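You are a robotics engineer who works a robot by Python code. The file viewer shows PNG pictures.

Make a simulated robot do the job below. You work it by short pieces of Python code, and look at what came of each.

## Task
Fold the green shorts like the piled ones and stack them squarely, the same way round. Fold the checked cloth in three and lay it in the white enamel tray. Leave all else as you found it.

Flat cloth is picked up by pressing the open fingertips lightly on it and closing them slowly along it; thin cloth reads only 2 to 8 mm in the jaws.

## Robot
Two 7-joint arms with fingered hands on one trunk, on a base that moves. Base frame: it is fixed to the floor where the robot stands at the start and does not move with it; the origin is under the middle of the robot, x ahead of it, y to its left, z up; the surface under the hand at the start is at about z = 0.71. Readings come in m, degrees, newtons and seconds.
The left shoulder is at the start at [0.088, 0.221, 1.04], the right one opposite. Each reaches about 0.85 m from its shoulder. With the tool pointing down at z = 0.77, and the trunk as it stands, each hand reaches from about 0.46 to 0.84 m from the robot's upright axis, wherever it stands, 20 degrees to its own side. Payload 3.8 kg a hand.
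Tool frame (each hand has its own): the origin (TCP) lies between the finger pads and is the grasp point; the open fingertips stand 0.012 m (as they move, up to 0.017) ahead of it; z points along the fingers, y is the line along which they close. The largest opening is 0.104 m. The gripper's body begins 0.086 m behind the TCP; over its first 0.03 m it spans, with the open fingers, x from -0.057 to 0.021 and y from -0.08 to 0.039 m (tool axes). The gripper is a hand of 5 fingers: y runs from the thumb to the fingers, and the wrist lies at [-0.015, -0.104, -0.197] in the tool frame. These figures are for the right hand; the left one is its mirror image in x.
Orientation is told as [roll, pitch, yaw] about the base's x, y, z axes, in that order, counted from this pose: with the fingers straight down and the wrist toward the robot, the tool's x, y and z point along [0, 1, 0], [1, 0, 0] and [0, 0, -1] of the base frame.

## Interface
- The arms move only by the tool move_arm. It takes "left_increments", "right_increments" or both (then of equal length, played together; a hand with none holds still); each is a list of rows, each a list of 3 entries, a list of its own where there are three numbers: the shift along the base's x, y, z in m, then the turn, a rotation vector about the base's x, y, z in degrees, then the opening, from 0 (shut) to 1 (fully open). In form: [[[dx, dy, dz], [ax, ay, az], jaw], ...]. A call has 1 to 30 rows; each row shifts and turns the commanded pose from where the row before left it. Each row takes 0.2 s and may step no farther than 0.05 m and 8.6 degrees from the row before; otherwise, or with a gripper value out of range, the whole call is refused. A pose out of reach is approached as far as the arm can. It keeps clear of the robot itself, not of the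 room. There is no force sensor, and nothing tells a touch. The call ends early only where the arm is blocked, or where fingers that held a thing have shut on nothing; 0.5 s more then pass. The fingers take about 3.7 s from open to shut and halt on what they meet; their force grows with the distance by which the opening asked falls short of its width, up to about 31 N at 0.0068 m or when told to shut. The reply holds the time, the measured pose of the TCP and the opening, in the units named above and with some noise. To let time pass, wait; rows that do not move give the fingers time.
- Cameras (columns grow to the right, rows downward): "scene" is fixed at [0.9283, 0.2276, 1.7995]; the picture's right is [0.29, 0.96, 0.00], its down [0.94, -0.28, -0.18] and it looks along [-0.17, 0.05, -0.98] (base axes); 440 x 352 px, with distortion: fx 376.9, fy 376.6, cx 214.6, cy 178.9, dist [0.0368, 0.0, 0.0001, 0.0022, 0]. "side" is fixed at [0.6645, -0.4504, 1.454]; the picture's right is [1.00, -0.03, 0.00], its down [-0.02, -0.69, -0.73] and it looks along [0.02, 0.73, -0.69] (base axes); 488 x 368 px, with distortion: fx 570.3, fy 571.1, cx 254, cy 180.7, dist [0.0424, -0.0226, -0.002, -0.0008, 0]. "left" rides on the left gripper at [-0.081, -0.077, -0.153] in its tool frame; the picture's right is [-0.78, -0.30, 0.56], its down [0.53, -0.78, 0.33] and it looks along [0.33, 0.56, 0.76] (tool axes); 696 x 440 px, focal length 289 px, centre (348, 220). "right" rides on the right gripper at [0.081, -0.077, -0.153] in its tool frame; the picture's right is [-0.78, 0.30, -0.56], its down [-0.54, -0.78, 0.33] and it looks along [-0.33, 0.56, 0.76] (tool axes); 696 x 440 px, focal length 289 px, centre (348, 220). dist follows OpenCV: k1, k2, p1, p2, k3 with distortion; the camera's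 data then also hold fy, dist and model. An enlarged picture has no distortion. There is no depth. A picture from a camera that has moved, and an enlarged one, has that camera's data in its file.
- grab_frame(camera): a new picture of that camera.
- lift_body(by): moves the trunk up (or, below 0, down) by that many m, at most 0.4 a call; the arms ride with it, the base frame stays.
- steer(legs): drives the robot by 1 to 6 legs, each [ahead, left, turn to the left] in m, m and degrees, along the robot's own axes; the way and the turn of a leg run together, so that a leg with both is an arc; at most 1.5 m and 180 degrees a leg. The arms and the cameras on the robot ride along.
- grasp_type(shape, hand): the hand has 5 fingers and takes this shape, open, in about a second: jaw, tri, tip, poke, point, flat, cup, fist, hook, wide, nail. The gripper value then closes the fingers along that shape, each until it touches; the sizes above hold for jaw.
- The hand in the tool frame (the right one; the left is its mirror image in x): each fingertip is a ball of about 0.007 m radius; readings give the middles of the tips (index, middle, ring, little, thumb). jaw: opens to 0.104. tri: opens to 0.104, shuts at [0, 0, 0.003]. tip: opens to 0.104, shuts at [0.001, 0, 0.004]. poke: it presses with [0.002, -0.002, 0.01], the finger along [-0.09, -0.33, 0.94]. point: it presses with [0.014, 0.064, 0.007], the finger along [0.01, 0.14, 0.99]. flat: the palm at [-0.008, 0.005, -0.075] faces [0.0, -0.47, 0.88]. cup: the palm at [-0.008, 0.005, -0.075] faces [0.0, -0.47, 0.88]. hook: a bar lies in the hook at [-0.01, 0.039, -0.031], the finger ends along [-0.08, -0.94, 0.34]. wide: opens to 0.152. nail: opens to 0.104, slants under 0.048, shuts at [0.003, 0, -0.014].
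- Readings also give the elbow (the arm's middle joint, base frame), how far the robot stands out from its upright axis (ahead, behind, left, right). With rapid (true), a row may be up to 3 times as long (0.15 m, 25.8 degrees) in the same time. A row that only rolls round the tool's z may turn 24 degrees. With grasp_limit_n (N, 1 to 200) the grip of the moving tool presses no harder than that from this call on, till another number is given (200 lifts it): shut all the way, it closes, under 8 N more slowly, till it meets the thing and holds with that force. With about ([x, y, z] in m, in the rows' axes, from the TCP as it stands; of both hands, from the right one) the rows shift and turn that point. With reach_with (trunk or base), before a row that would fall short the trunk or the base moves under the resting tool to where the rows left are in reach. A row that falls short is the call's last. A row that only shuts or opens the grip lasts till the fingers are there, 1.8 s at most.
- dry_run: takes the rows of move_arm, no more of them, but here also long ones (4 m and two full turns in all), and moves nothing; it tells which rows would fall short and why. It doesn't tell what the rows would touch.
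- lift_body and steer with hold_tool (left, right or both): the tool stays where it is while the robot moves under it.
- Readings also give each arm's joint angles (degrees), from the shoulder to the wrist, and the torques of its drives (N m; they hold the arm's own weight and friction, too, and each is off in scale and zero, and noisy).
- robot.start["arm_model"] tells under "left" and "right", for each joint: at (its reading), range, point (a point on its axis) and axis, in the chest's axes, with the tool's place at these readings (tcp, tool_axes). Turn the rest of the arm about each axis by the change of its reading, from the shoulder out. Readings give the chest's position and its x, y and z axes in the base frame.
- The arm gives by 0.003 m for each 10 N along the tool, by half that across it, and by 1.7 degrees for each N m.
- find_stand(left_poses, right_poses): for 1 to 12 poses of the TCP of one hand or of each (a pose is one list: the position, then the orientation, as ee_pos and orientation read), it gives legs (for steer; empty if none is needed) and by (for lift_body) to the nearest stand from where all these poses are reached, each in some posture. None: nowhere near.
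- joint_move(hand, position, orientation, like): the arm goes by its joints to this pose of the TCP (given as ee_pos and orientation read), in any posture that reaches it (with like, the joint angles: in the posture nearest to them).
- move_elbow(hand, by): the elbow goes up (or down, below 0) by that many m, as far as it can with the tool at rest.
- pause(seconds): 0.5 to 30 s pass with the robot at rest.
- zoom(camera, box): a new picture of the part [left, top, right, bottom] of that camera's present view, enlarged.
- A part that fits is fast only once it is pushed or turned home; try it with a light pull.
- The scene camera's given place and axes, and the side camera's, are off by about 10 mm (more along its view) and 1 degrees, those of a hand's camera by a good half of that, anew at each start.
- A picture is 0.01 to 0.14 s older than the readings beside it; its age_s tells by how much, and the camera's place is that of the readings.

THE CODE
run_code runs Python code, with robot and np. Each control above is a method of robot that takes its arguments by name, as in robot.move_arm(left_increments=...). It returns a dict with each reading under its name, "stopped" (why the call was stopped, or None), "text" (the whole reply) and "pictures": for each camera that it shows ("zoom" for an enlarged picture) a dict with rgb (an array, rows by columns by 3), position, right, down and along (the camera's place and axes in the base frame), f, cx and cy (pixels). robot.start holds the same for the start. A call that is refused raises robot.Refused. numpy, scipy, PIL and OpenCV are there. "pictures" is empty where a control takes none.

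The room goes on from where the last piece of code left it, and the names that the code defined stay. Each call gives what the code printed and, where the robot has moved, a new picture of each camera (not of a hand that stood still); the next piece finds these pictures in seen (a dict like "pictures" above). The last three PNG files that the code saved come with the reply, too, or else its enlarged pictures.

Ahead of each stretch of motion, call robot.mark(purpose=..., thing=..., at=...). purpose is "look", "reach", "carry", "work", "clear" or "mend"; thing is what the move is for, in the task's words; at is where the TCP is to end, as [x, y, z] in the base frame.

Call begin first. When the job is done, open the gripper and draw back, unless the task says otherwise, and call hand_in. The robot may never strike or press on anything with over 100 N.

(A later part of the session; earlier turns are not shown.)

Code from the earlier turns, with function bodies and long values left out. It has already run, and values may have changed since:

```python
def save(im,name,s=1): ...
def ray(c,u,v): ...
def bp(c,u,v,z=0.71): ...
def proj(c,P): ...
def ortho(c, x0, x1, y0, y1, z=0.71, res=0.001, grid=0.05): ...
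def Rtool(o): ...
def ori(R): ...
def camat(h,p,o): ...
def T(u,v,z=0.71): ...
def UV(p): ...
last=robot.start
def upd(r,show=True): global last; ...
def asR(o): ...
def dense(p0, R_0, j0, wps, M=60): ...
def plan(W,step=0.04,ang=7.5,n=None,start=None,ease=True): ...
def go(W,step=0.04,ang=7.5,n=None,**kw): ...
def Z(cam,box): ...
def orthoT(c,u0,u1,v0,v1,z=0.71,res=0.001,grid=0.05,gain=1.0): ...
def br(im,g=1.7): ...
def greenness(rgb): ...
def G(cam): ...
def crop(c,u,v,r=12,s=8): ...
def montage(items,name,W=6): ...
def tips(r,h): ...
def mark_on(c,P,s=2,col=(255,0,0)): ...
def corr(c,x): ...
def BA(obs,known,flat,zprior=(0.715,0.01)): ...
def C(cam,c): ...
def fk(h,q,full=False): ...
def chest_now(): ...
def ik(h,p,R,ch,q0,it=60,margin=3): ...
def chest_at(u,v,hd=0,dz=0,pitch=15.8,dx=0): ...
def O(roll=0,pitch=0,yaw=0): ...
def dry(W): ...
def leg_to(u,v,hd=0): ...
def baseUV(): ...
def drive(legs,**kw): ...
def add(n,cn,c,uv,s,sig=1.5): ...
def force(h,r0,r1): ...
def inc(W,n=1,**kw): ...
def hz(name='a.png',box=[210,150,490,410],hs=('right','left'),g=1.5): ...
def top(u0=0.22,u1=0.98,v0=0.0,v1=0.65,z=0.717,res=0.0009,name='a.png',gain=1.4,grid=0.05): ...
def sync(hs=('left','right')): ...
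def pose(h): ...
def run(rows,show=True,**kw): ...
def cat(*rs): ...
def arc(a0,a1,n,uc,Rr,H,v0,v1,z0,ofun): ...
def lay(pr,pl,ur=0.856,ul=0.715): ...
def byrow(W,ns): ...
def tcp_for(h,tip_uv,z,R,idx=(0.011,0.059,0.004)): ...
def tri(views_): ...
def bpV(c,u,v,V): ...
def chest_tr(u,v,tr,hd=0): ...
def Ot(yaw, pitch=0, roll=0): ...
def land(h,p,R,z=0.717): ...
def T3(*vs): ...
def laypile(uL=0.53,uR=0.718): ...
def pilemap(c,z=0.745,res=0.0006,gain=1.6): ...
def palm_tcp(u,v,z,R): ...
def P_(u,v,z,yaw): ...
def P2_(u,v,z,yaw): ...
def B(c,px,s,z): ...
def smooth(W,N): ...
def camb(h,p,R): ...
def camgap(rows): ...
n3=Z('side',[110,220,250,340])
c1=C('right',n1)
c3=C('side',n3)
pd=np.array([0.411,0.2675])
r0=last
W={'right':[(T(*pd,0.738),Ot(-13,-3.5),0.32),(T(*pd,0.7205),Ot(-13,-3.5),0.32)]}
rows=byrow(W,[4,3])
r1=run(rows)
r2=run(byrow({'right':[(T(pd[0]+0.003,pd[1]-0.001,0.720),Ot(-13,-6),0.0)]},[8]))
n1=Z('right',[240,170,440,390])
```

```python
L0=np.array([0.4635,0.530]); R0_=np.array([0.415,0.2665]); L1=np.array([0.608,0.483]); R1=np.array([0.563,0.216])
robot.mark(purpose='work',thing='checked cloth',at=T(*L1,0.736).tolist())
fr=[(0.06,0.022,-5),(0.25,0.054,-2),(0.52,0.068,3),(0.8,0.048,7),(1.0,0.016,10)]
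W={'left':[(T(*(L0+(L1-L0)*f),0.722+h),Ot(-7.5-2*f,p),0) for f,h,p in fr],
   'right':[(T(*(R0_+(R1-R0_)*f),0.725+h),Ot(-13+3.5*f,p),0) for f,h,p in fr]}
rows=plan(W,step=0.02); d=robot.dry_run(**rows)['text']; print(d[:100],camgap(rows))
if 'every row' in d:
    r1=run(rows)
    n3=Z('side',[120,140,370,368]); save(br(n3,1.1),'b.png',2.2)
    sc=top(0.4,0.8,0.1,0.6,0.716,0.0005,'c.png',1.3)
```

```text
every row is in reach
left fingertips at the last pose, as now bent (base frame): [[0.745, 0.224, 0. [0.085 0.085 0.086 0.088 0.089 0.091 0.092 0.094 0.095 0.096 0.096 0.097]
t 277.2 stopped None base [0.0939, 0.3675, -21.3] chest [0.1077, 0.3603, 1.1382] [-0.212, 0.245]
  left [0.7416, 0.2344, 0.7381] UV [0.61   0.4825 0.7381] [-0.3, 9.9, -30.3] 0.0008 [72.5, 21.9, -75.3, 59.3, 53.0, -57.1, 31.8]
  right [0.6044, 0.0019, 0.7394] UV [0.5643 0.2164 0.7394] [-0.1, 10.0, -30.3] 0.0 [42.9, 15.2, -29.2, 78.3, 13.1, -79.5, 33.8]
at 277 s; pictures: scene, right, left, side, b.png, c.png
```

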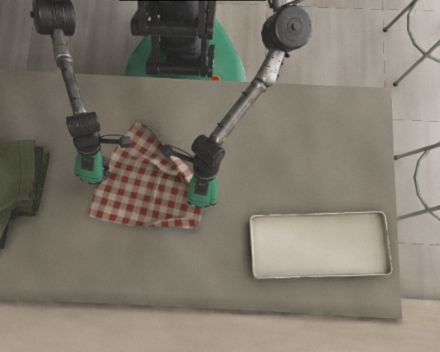

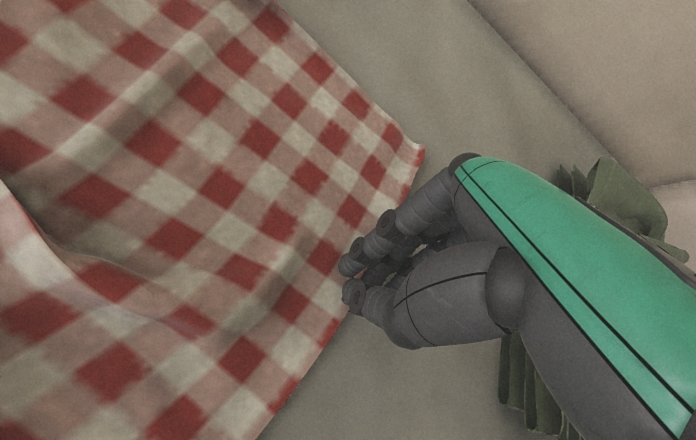

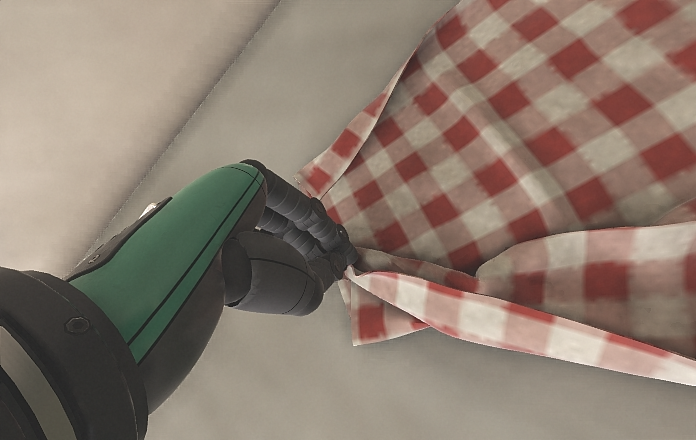

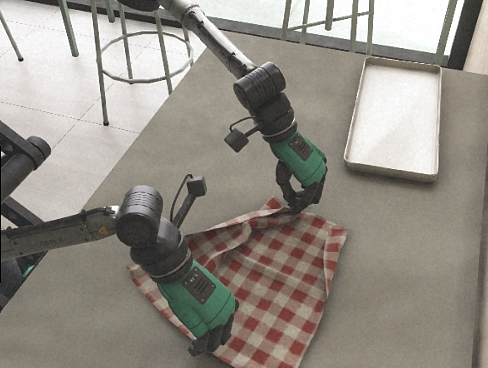

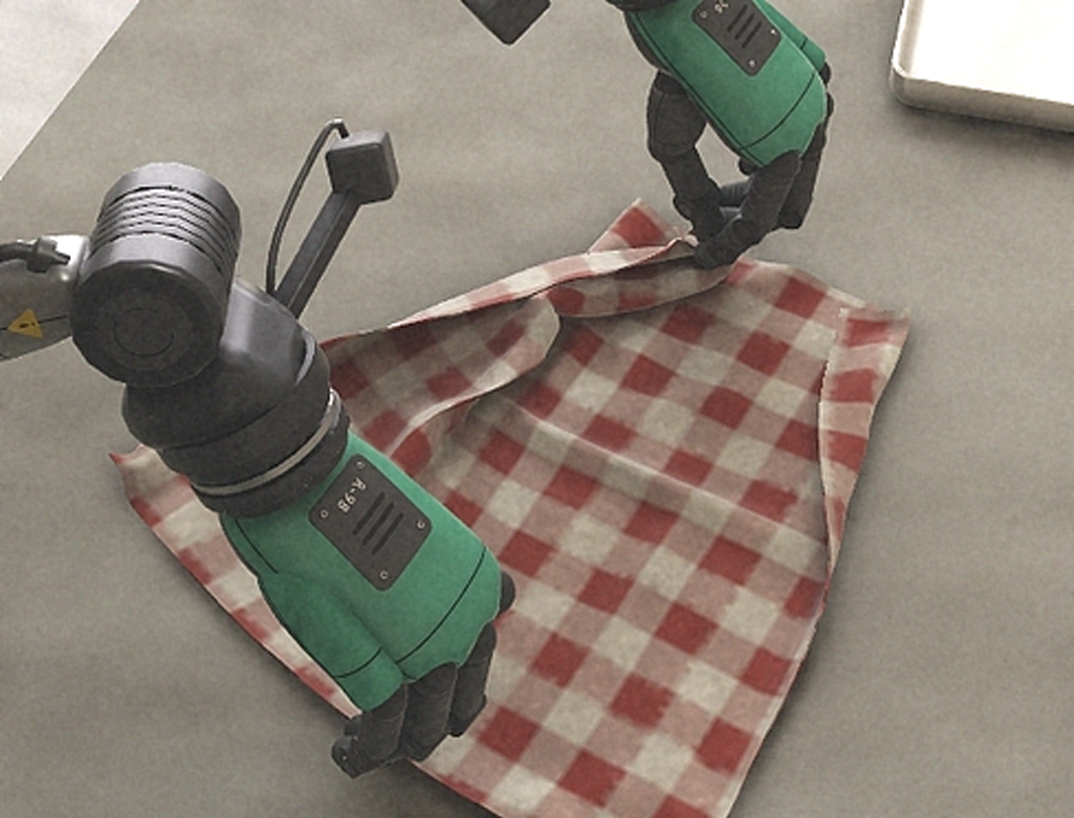

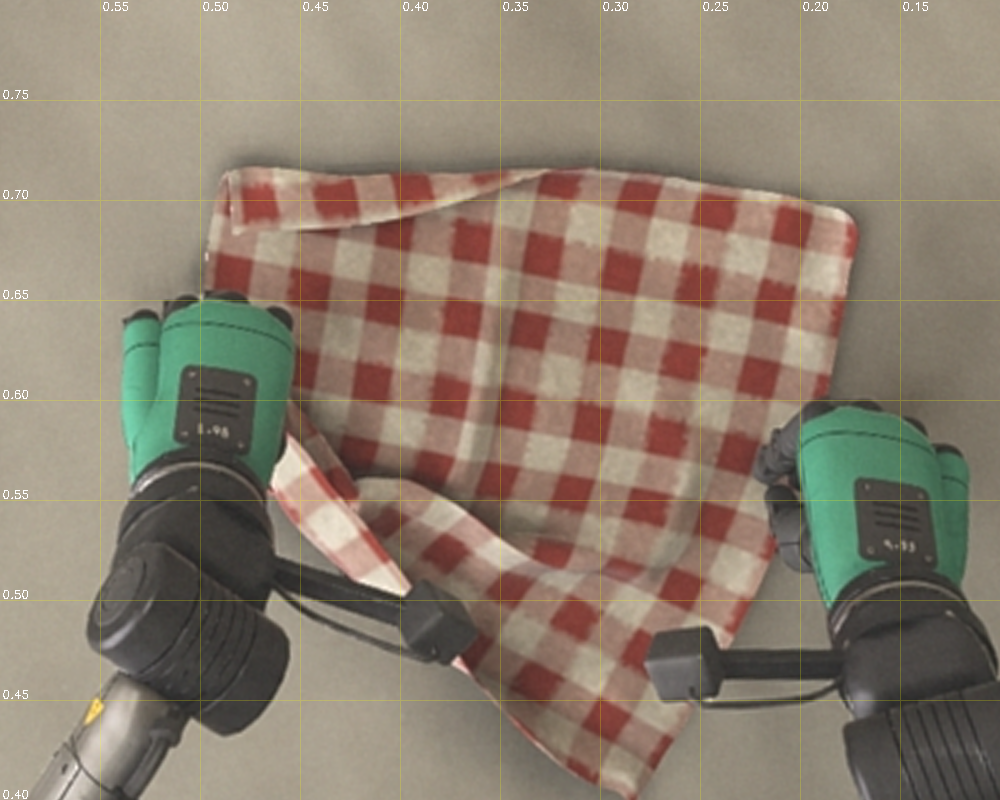

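```python
robot.mark(purpose='mend',thing='checked cloth',at=T(0.455,0.534,0.728).tolist())
L2=np.array([0.452,0.535])
fr=[(0.8,0.048,7),(0.52,0.066,3),(0.25,0.05,-2),(0.0,0.012,-5)]
W={'left':[(T(*(L2+(L1-L2)*f),0.722+h),Ot(-7.5-2*f,p),0) for f,h,p in fr],
   'right':[(T(0.545,0.215,0.775),Ot(-10,7),0.1),(T(0.50,0.228,0.795),Ot(-10,4),0.22),(T(0.46,0.24,0.79),Ot(-10,0),0.33),(T(0.425,0.25,0.772),Ot(-10,-3),0.38)]}
rows=plan(W,step=0.022); d=robot.dry_run(**rows)['text']; print(d[:100],camgap(rows))
if 'every row' in d:
    r1=run(rows)
    n1=Z('right',[200,160,440,420]); save(br(n1,1.4),'a.png',1.5)
    n3=Z('side',[100,150,350,368]); save(br(n3,1.1),'b.png',2.2)
    sc=top(0.33,0.8,0.1,0.62,0.713,0.00055,'c.png',1.3)
```

```text
every row is in reach
left fingertips at the last pose, as now bent (base frame): [[0.619, 0.328, 0. [0.098 0.102 0.107 0.108 0.107 0.108 0.109 0.111 0.113 0.116 0.117]
t 280.0 stopped None base [0.0939, 0.3675, -21.3] chest [0.1076, 0.3603, 1.1382] [-0.212, 0.245]
  left [0.6136, 0.3382, 0.7341] UV [0.4535 0.5341 0.7341] [-0.2, -4.9, -28.1] 0.0008 [55.0, 56.6, -77.5, 114.4, 18.5, -55.5, 68.3]
  right [0.4868, 0.0827, 0.7705] UV [0.4257 0.2502 0.7705] [0.0, -3.0, -30.7] 0.0398 [18.1, 25.8, -34.6, 121.0, -3.5, -86.0, 50.0]
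at 280 s; pictures: scene, right, left, side, a.png, b.png, c.png
```

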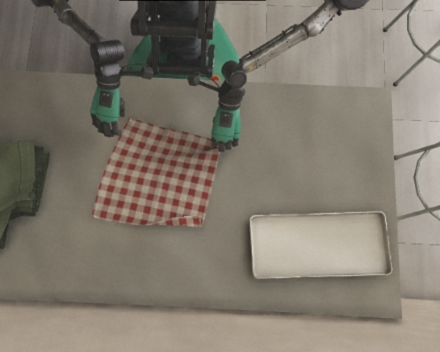

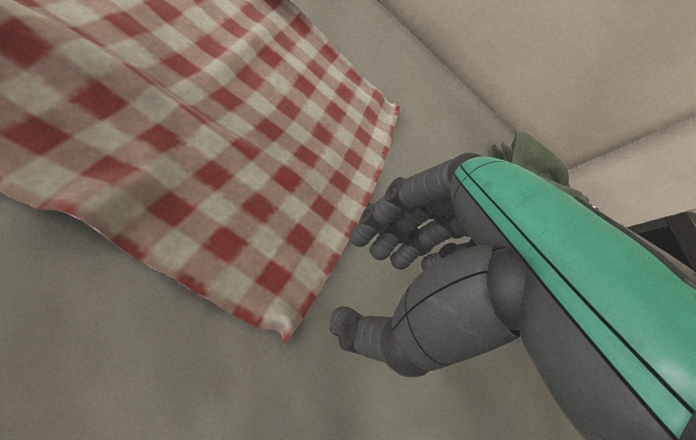

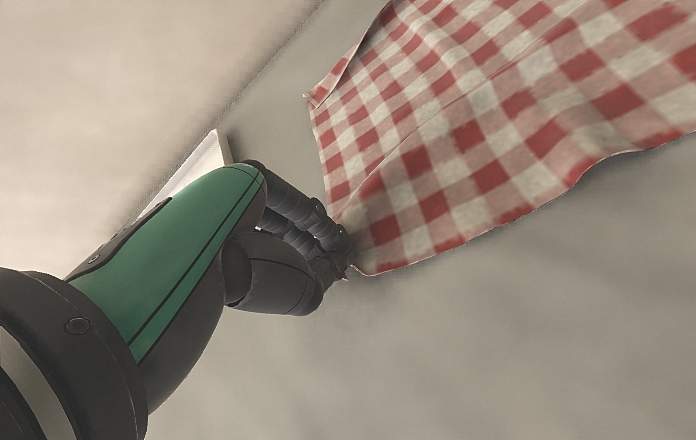

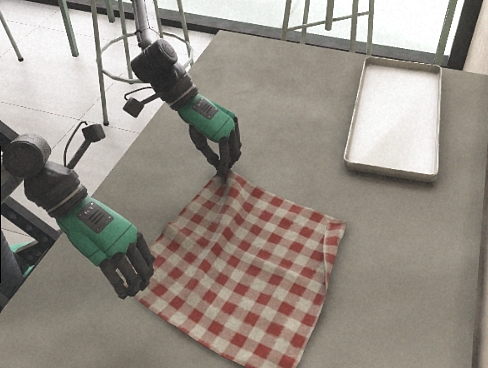

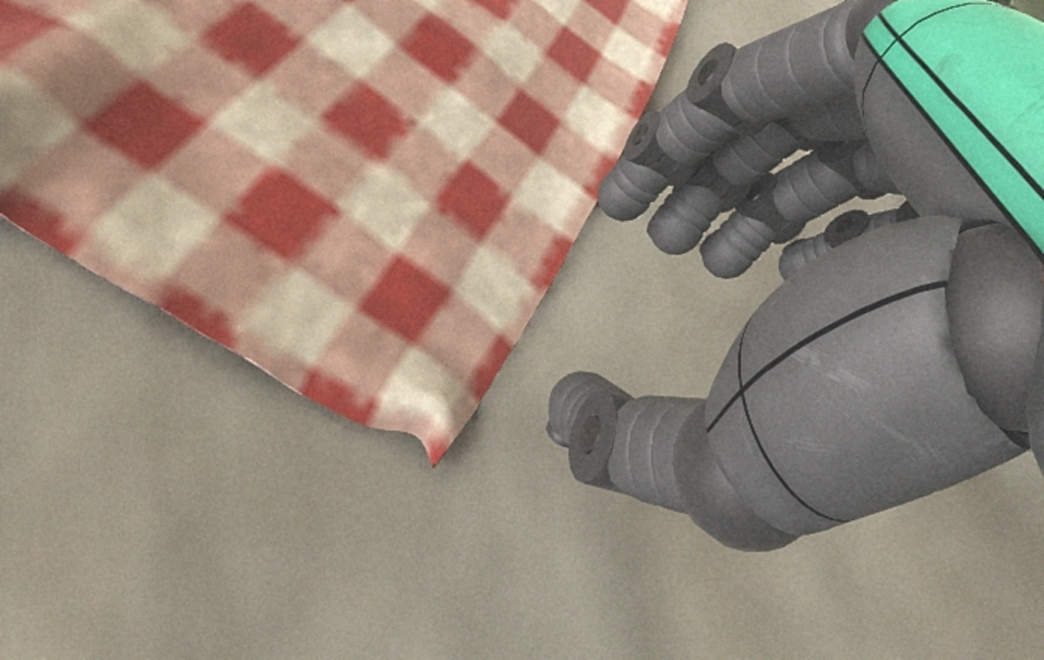

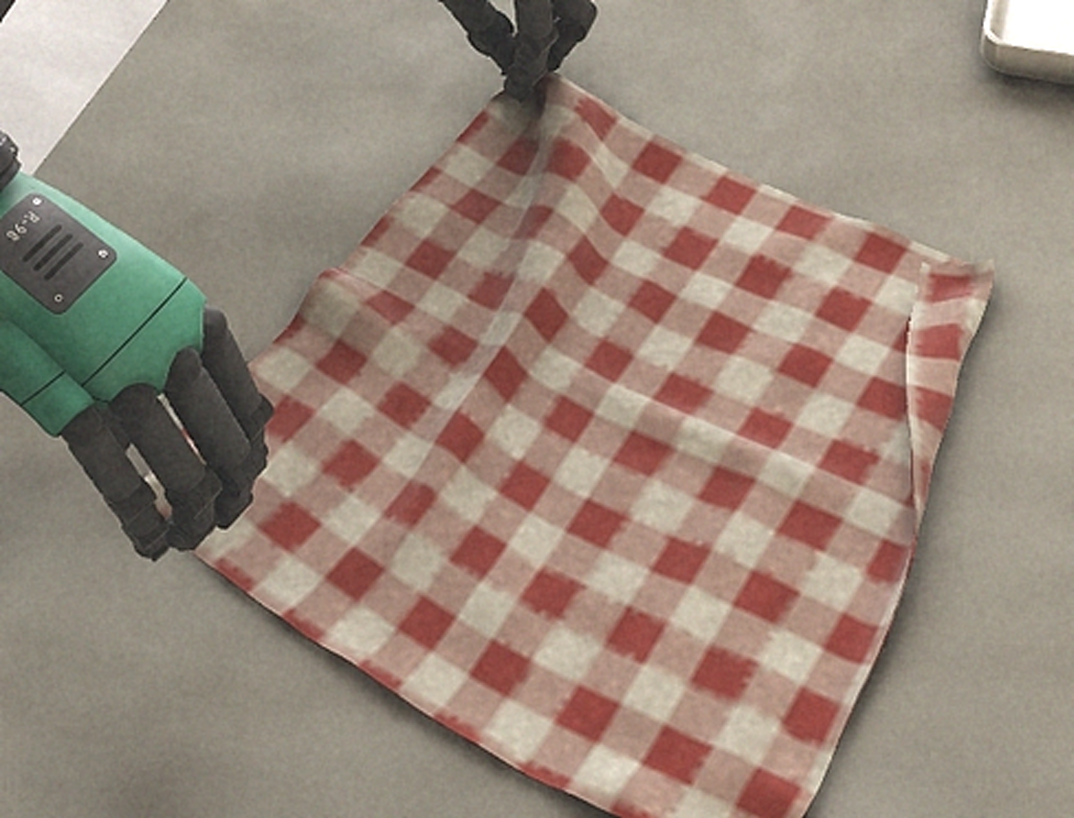

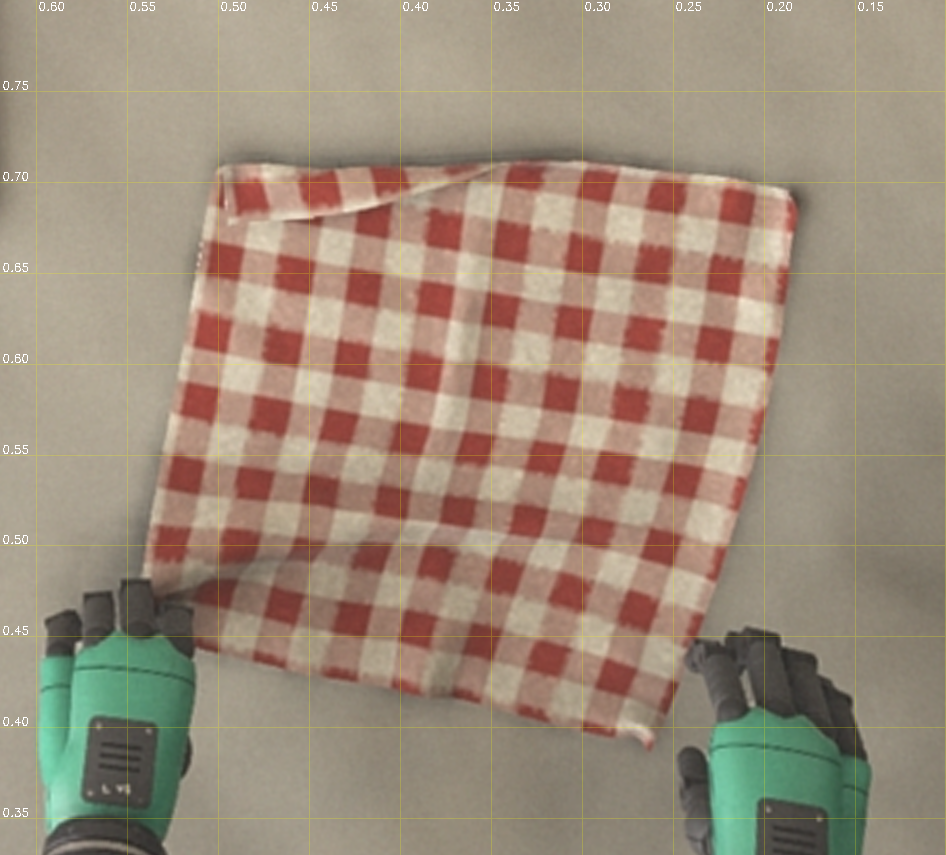

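```python
c1=C('right',n1); print([B(c1,p,1.5,0.713) for p in[(434,467),(370,425),(305,393),(160,305),(515,345),(598,205)]])
pd=np.array([0.4160,0.2745])
robot.mark(purpose='reach',thing='checked cloth',at=T(*pd,0.720).tolist())
r0=last
W={'right':[(T(*pd,0.738),Ot(-15,-4),0.33),(T(*pd,0.7205),Ot(-15,-4),0.33)]}
rows=byrow(W,[3,3]); print(robot.dry_run(**rows)['text'][:60],camgap(rows))
r1=run(rows)
print(force('right',r0,r1)[0].round(1),np.round([UV(p) for p in tips(r1,'right')],4))
n1=Z('right',[240,170,440,390]); save(br(n1,1.4),'a.png',1.3)
```

```text
[array([0.3893, 0.2617, 0.713 ]), array([0.3955, 0.2809, 0.713 ]), array([0.3991, 0.2987, 0.713 ]), array([0.4099, 0.336 , 0.713 ]), array([0.4259, 0.2452, 0.713 ]), array([0.4812, 0.2236, 0.713 ])]
every row is in reach
right fingertips at the last pose, as  [0.103 0.09  0.078 0.078 0.078 0.079]
t 281.8 stopped None base [0.0938, 0.3675, -21.3] chest [0.1063, 0.3615, 1.1385] [-0.212, 0.245]
  left [0.6131, 0.339, 0.7346] UV [0.4528 0.5346 0.7346] [-0.1, -4.9, -28.1] 0.0008 [55.0, 56.5, -77.5, 114.3, 18.6, -55.5, 68.2]
  right [0.4872, 0.1096, 0.7259] UV [0.4165 0.2755 0.7259] [0.2, -3.9, -35.8] 0.0365 [15.5, 20.9, -39.6, 114.5, -13.9, -83.2, 57.9]
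[-0.7 -0.1 11.9] [[0.4416 0.2756 0.7235]
 [0.4382 0.2582 0.7248]
 [0.4338 0.2419 0.7268]
 [0.4296 0.2277 0.7397]
 [0.3933 0.2802 0.7228]]
at 282 s; pictures: scene, right, side, a.png
```

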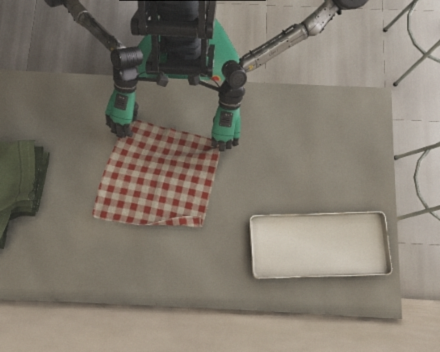

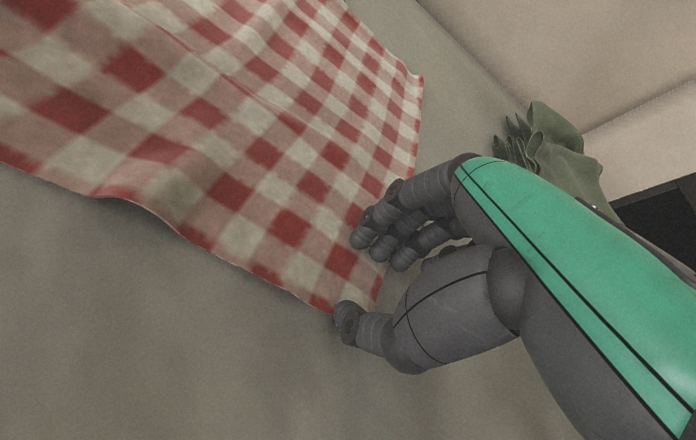

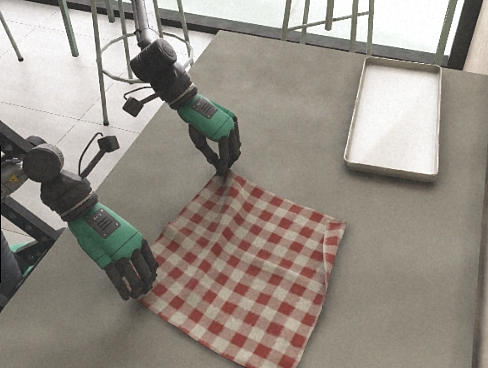

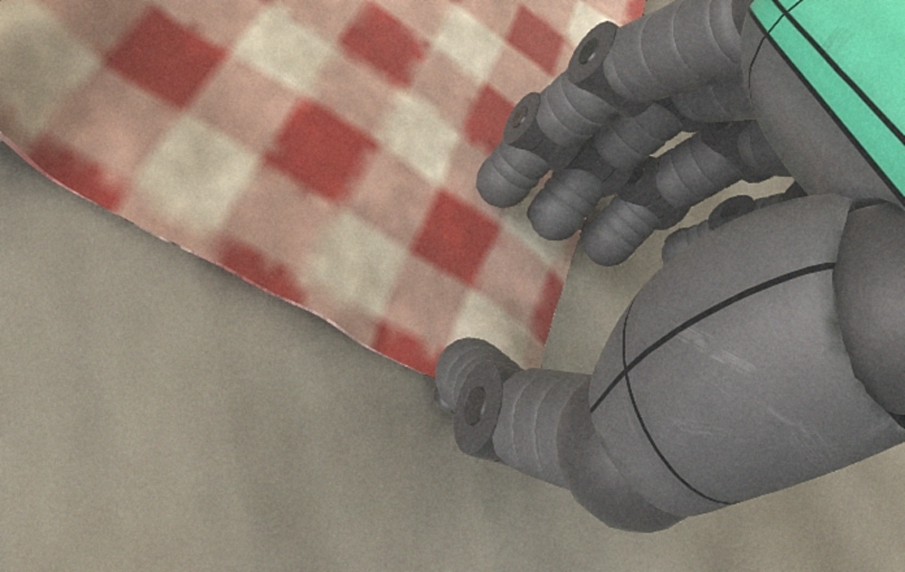

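```python
r2=run(byrow({'right':[(T(pd[0]+0.001,pd[1],0.720),Ot(-15,-6.5),0.0)]},[8]))
print(force('right',r0,r2)[0].round(1),np.round([UV(p) for p in tips(r2,'right')],4))
robot.mark(purpose='work',thing='checked cloth',at=T(0.42,0.268,0.752).tolist())
r3=run(byrow({'left':[(T(0.457,0.533,0.748),Ot(-8,-5),0)],'right':[(T(0.418,0.268,0.752),Ot(-14,-5),0)]},[3]))
n1=Z('right',[200,160,440,420]); save(br(n1,1.4),'a.png',1.3)
n3=Z('side',[100,150,350,368]); save(br(n3,1.1),'b.png',2.2)
sc=top(0.33,0.8,0.1,0.62,0.713,0.00055,'c.png',1.3)
```

```text
t 283.9 stopped None base [0.0938, 0.3675, -21.3] chest [0.1066, 0.3613, 1.1383] [-0.212, 0.245]
  left [0.6133, 0.3388, 0.7349] UV [0.453  0.5345 0.7349] [-0.1, -4.9, -28.1] 0.0008 [55.0, 56.5, -77.5, 114.4, 18.6, -55.6, 68.2]
  right [0.4888, 0.1089, 0.7236] UV [0.4183 0.2754 0.7236] [0.1, -6.8, -35.8] 0.007 [15.2, 22.0, -41.4, 114.5, -17.0, -81.4, 60.3]
[ 0.7 -0.8  9.7] [[0.4304 0.2753 0.7206]
 [0.4243 0.2635 0.7215]
 [0.4157 0.2481 0.7223]
 [0.4134 0.2326 0.7363]
 [0.42   0.2759 0.7261]]
t 285.0 stopped None base [0.0939, 0.3675, -21.3] chest [0.1074, 0.3608, 1.1382] [-0.212, 0.245]
  left [0.6176, 0.3349, 0.7485] UV [0.4584 0.5324 0.7485] [-0.2, -4.9, -28.6] 0.0008 [57.8, 56.9, -78.3, 115.2, 21.1, -56.2, 67.3]
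  right [0.4864, 0.1029, 0.7504] UV [0.4182 0.2689 0.7504] [0.1, -5.1, -34.7] 0.001 [16.4, 22.7, -39.0, 118.6, -12.5, -85.4, 56.3]
at 286 s; pictures: scene, right, left, side, a.png, b.png, c.png
```

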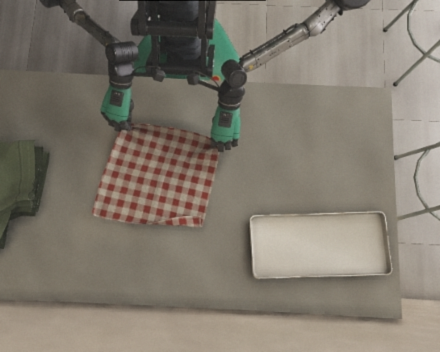

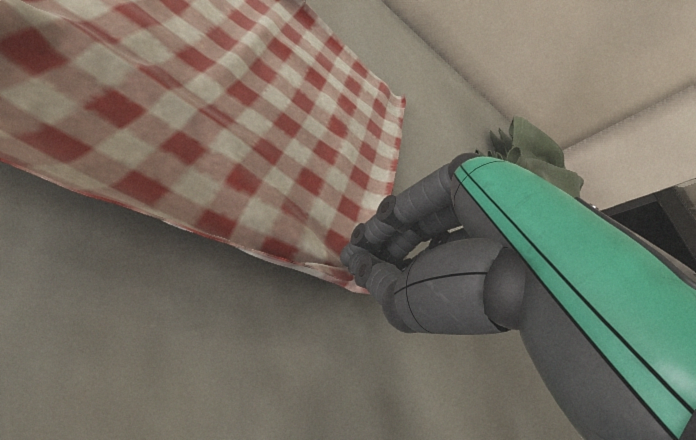

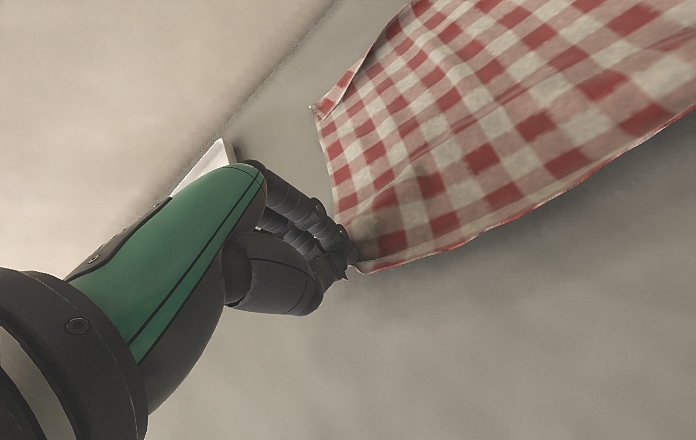

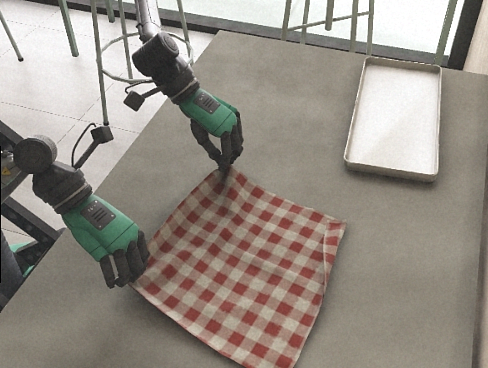

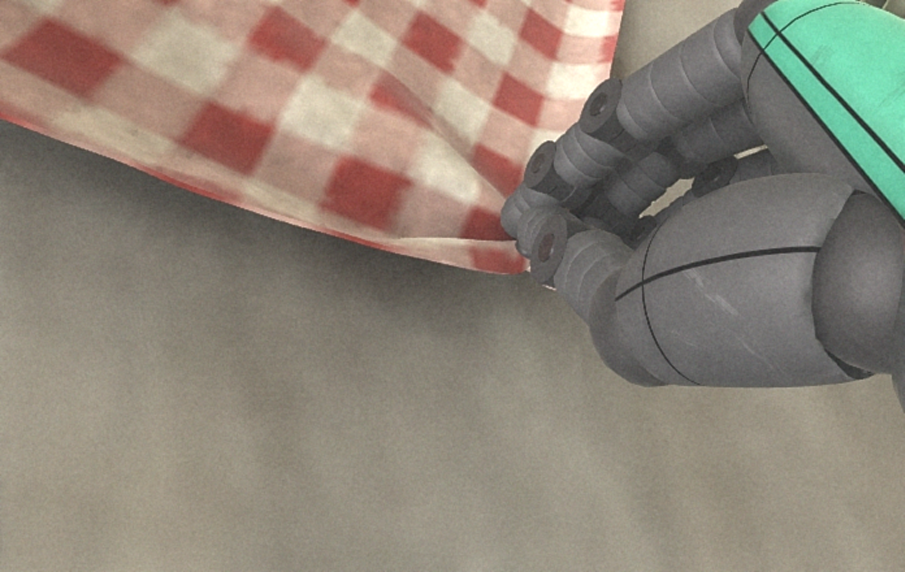

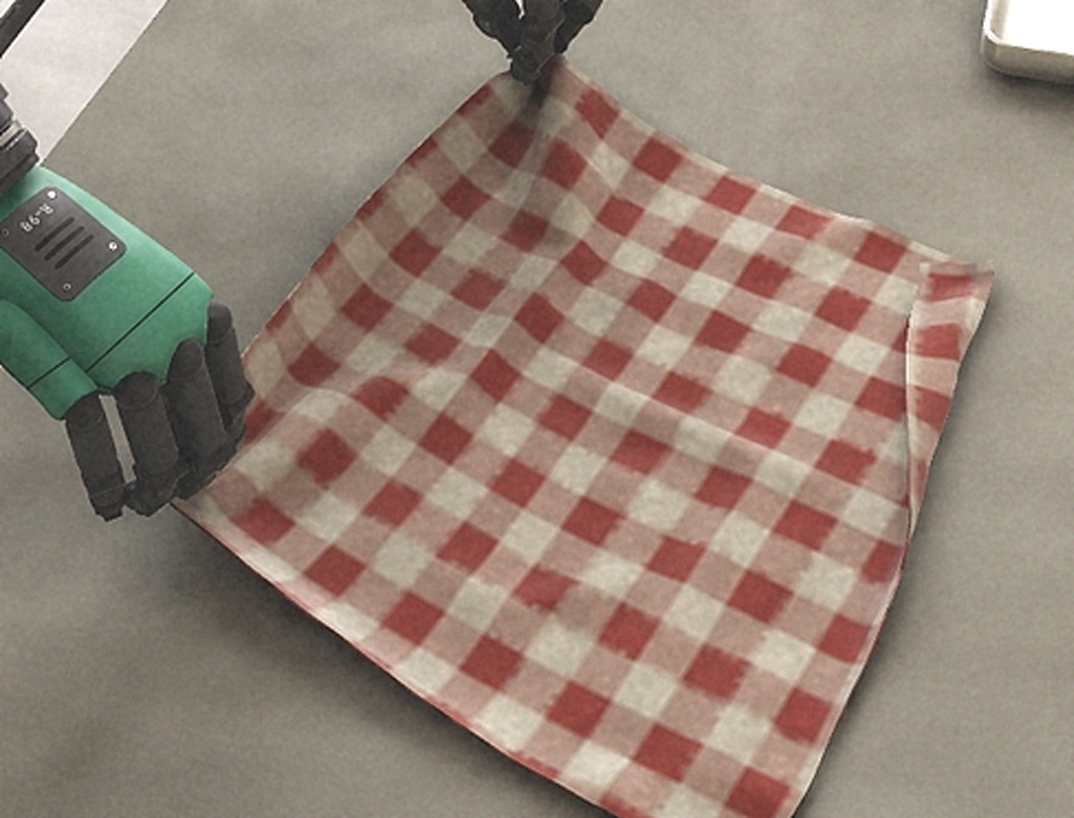

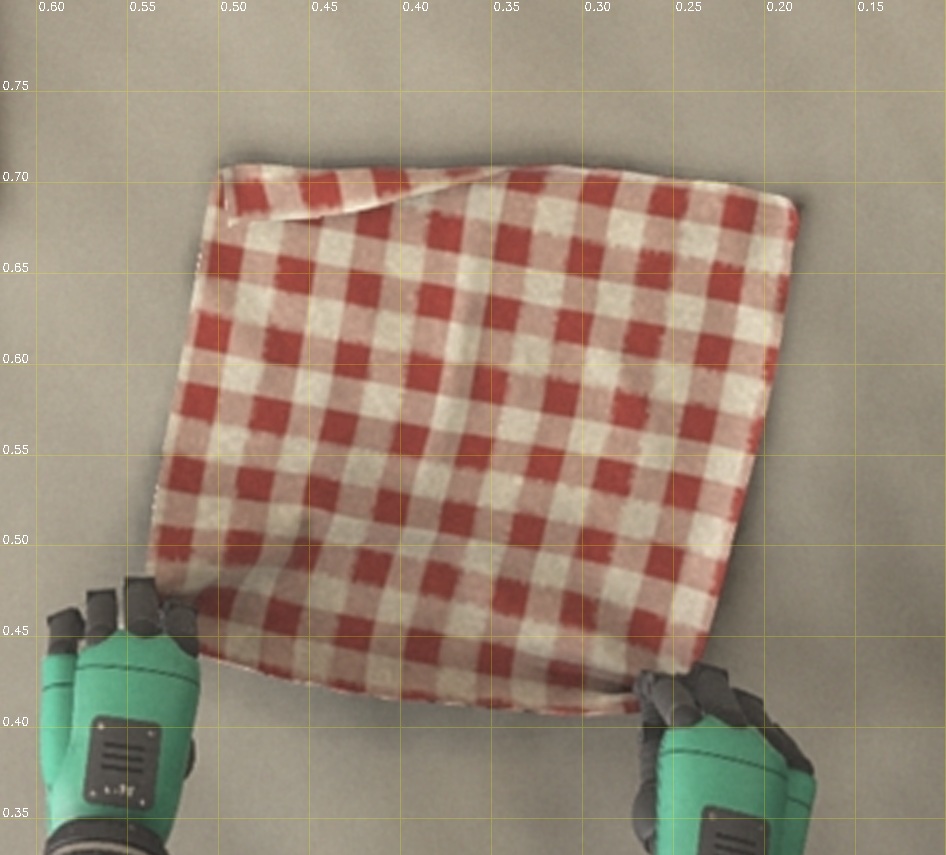

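```python
L0=np.array([0.457,0.533]); R0_=np.array([0.418,0.268]); L1=np.array([0.614,0.497]); R1=np.array([0.550,0.233])
robot.mark(purpose='work',thing='checked cloth',at=T(*L1,0.737).tolist())
fr=[(0.2,0.055,0.05,-2),(0.5,0.074,0.064,3),(0.8,0.050,0.044,7),(1.0,0.015,0.015,10)]
W={'left':[(T(*(L0+(L1-L0)*f),0.722+h),Ot(-8-2*f,p),0) for f,h,g,p in fr],
   'right':[(T(*(R0_+(R1-R0_)*f),0.725+g),Ot(-14+3*f,p),0) for f,h,g,p in fr]}
rows=plan(W,step=0.02); d=robot.dry_run(**rows)['text']; print(d[:100],camgap(rows))
if 'every row' in d:
    r1=run(rows)
    n3=Z('side',[120,140,370,368]); save(br(n3,1.1),'b.png',2.2)
    sc=top(0.4,0.8,0.1,0.6,0.716,0.0005,'c.png',1.3)
```

```text
every row is in reach
left fingertips at the last pose, as now bent (base frame): [[0.755, 0.235, 0. [0.085 0.086 0.087 0.089 0.09  0.092 0.093 0.095 0.096 0.097 0.097]
t 288.4 stopped None base [0.0939, 0.3675, -21.3] chest [0.1074, 0.3608, 1.138] [-0.212, 0.245]
  left [0.7517, 0.246, 0.7371] UV [0.6154 0.4969 0.7371] [-0.3, 10.0, -30.8] 0.0008 [73.1, 22.5, -75.6, 57.4, 55.2, -56.0, 28.9]
  right [0.598, 0.0229, 0.7383] UV [0.5509 0.2338 0.7383] [0.2, 9.9, -32.0] 0.0 [40.4, 13.2, -28.7, 81.5, 9.6, -81.6, 36.6]
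at 288 s; pictures: scene, right, left, side, b.png, c.png
```

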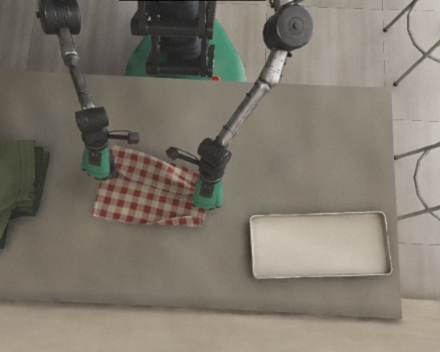

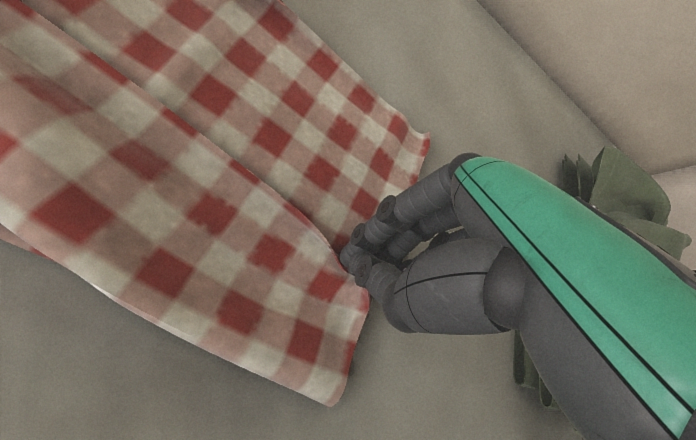

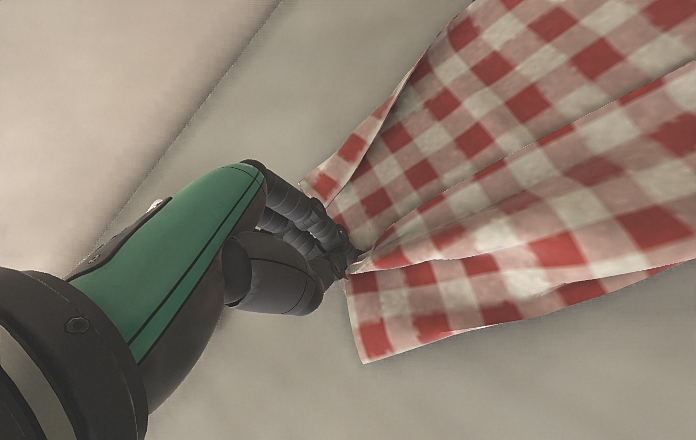

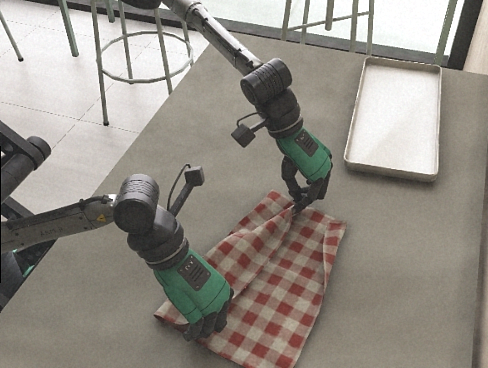

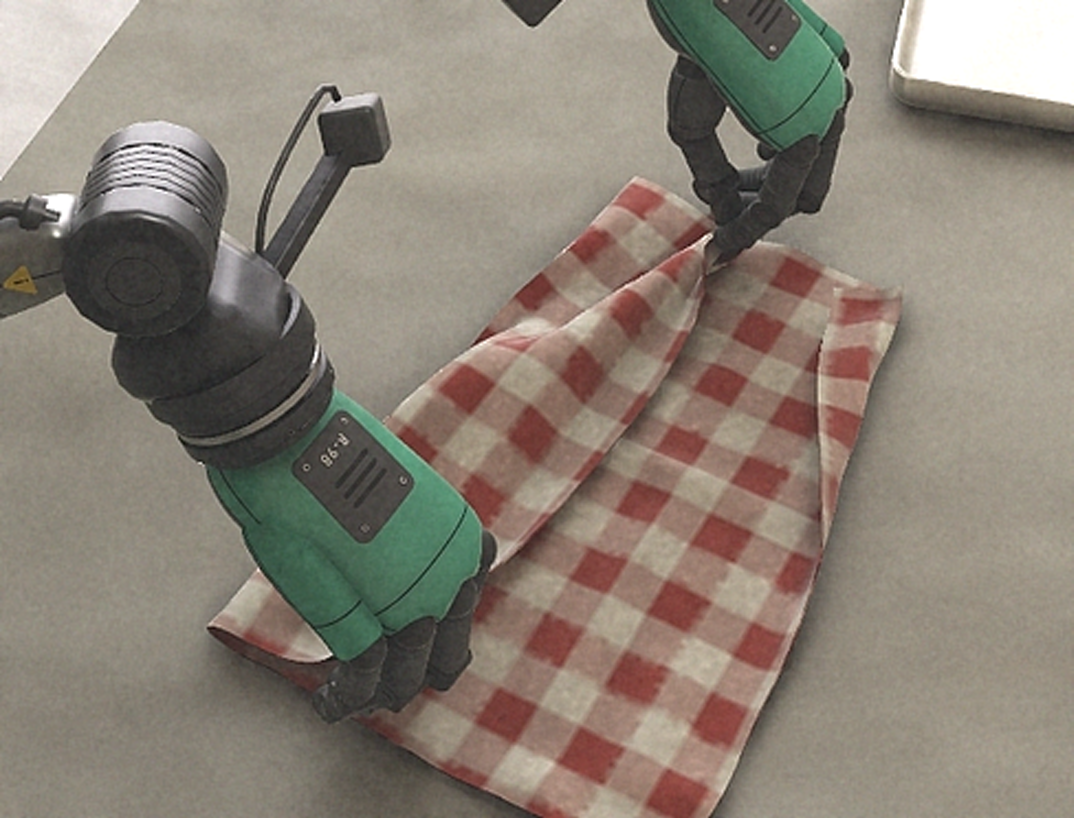

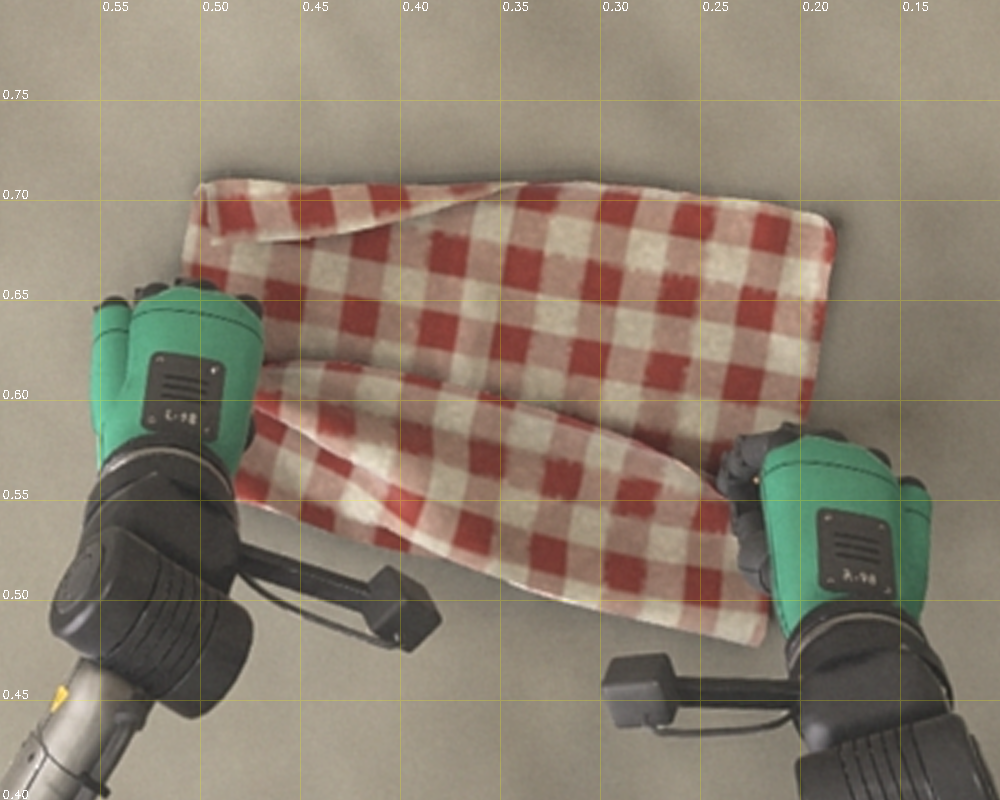

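```python
c3=C('side',n3); n2=Z('left',[320,150,696,390]); save(br(n2,1.2),'a.png',1.7)
cl=C('left',seen['left']); cr=C('right',seen['right'])
print('crease L',T3((c3,(636,177),2.2),(cl,(364,363),1)))
print('crease R',T3((c3,(207,627),2.2),(cr,(332,405),1)))
n4=Z('side',[240,180,320,240]); save(br(n4,1.2),'b.png',1.8)
```

```text
crease L (array([0.5659, 0.5216, 0.7288]), [array([-1.2,  0.7]), array([-2.3, -0.5])])
crease R (array([0.4788, 0.222 , 0.7207]), [array([0.6, 0.3]), array([0.1, 1.2])])
at 288 s; pictures: a.png, b.png
```

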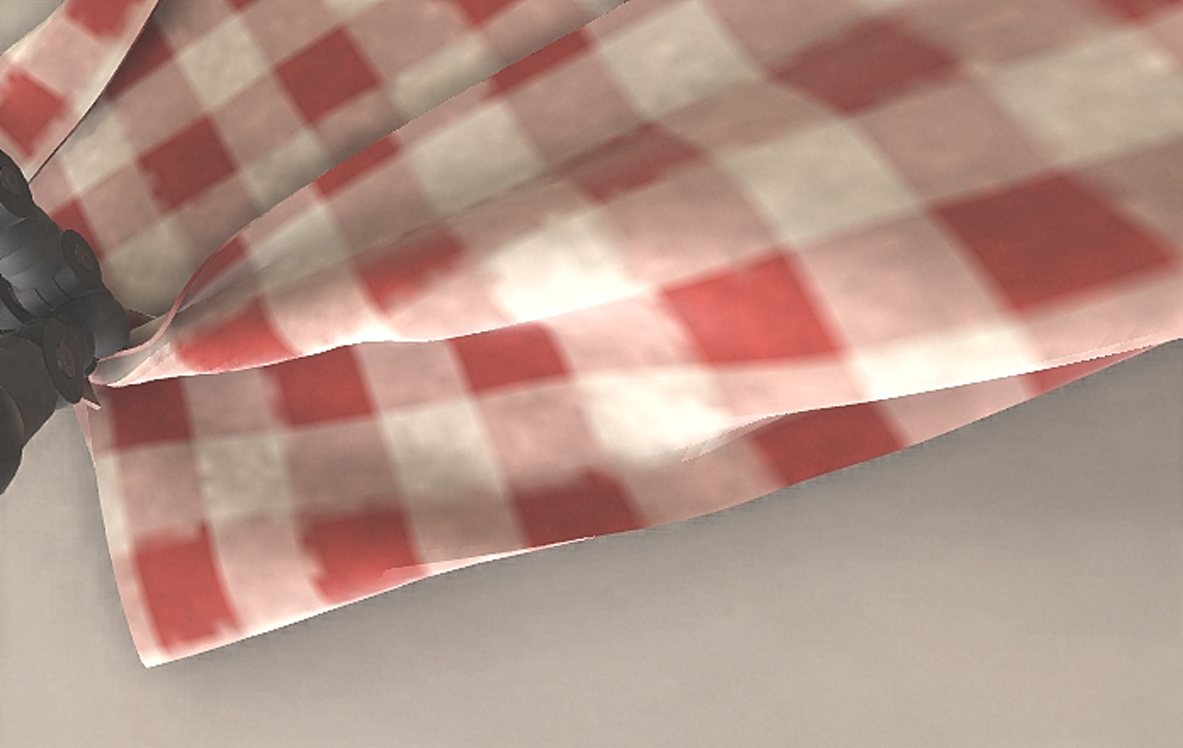

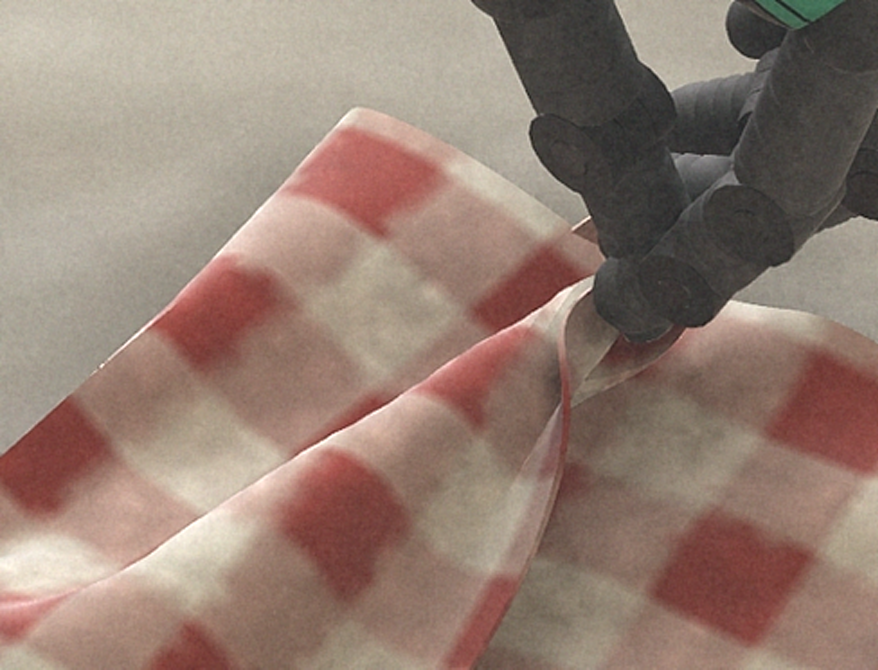

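```python
robot.mark(purpose='work',thing='checked cloth',at=T(0.574,0.507,0.742).tolist())
W={'left':[(T(0.598,0.501,0.762),Ot(-10,10),0),(T(0.562,0.508,0.778),Ot(-10,12),0),(T(0.552,0.51,0.768),Ot(-10,15),0),(T(0.574,0.507,0.742),Ot(-10,18),0)]}
rows=plan(W,step=0.016); d=robot.dry_run(**rows)['text']; print(d[:100],camgap(rows))
if 'every row' in d:
    r1=run(rows)
    n3=Z('side',[120,140,370,368]); save(br(n3,1.1),'b.png',2.2)
    sc=top(0.4,0.8,0.1,0.6,0.716,0.0005,'c.png',1.3)
```

```text
every row is in reach
left fingertips at the last pose, as now bent (base frame): [[0.721, 0.259, 0. [0.097 0.099 0.101 0.105 0.109 0.109 0.103 0.1   0.099]
t 290.6 stopped None base [0.0939, 0.3675, -21.3] chest [0.1079, 0.3608, 1.1376] [-0.212, 0.245]
  left [0.7179, 0.269, 0.7417] UV [0.5756 0.5064 0.7417] [-0.4, 18.2, -30.9] 0.0005 [73.5, 26.1, -75.9, 63.5, 59.8, -64.9, 28.9]
  right [0.5971, 0.023, 0.7382] UV [0.55   0.2335 0.7382] [0.1, 10.1, -31.8] 0.0 [40.4, 13.3, -28.7, 81.6, 9.8, -81.9, 36.3]
at 291 s; pictures: scene, left, side, b.png, c.png
```

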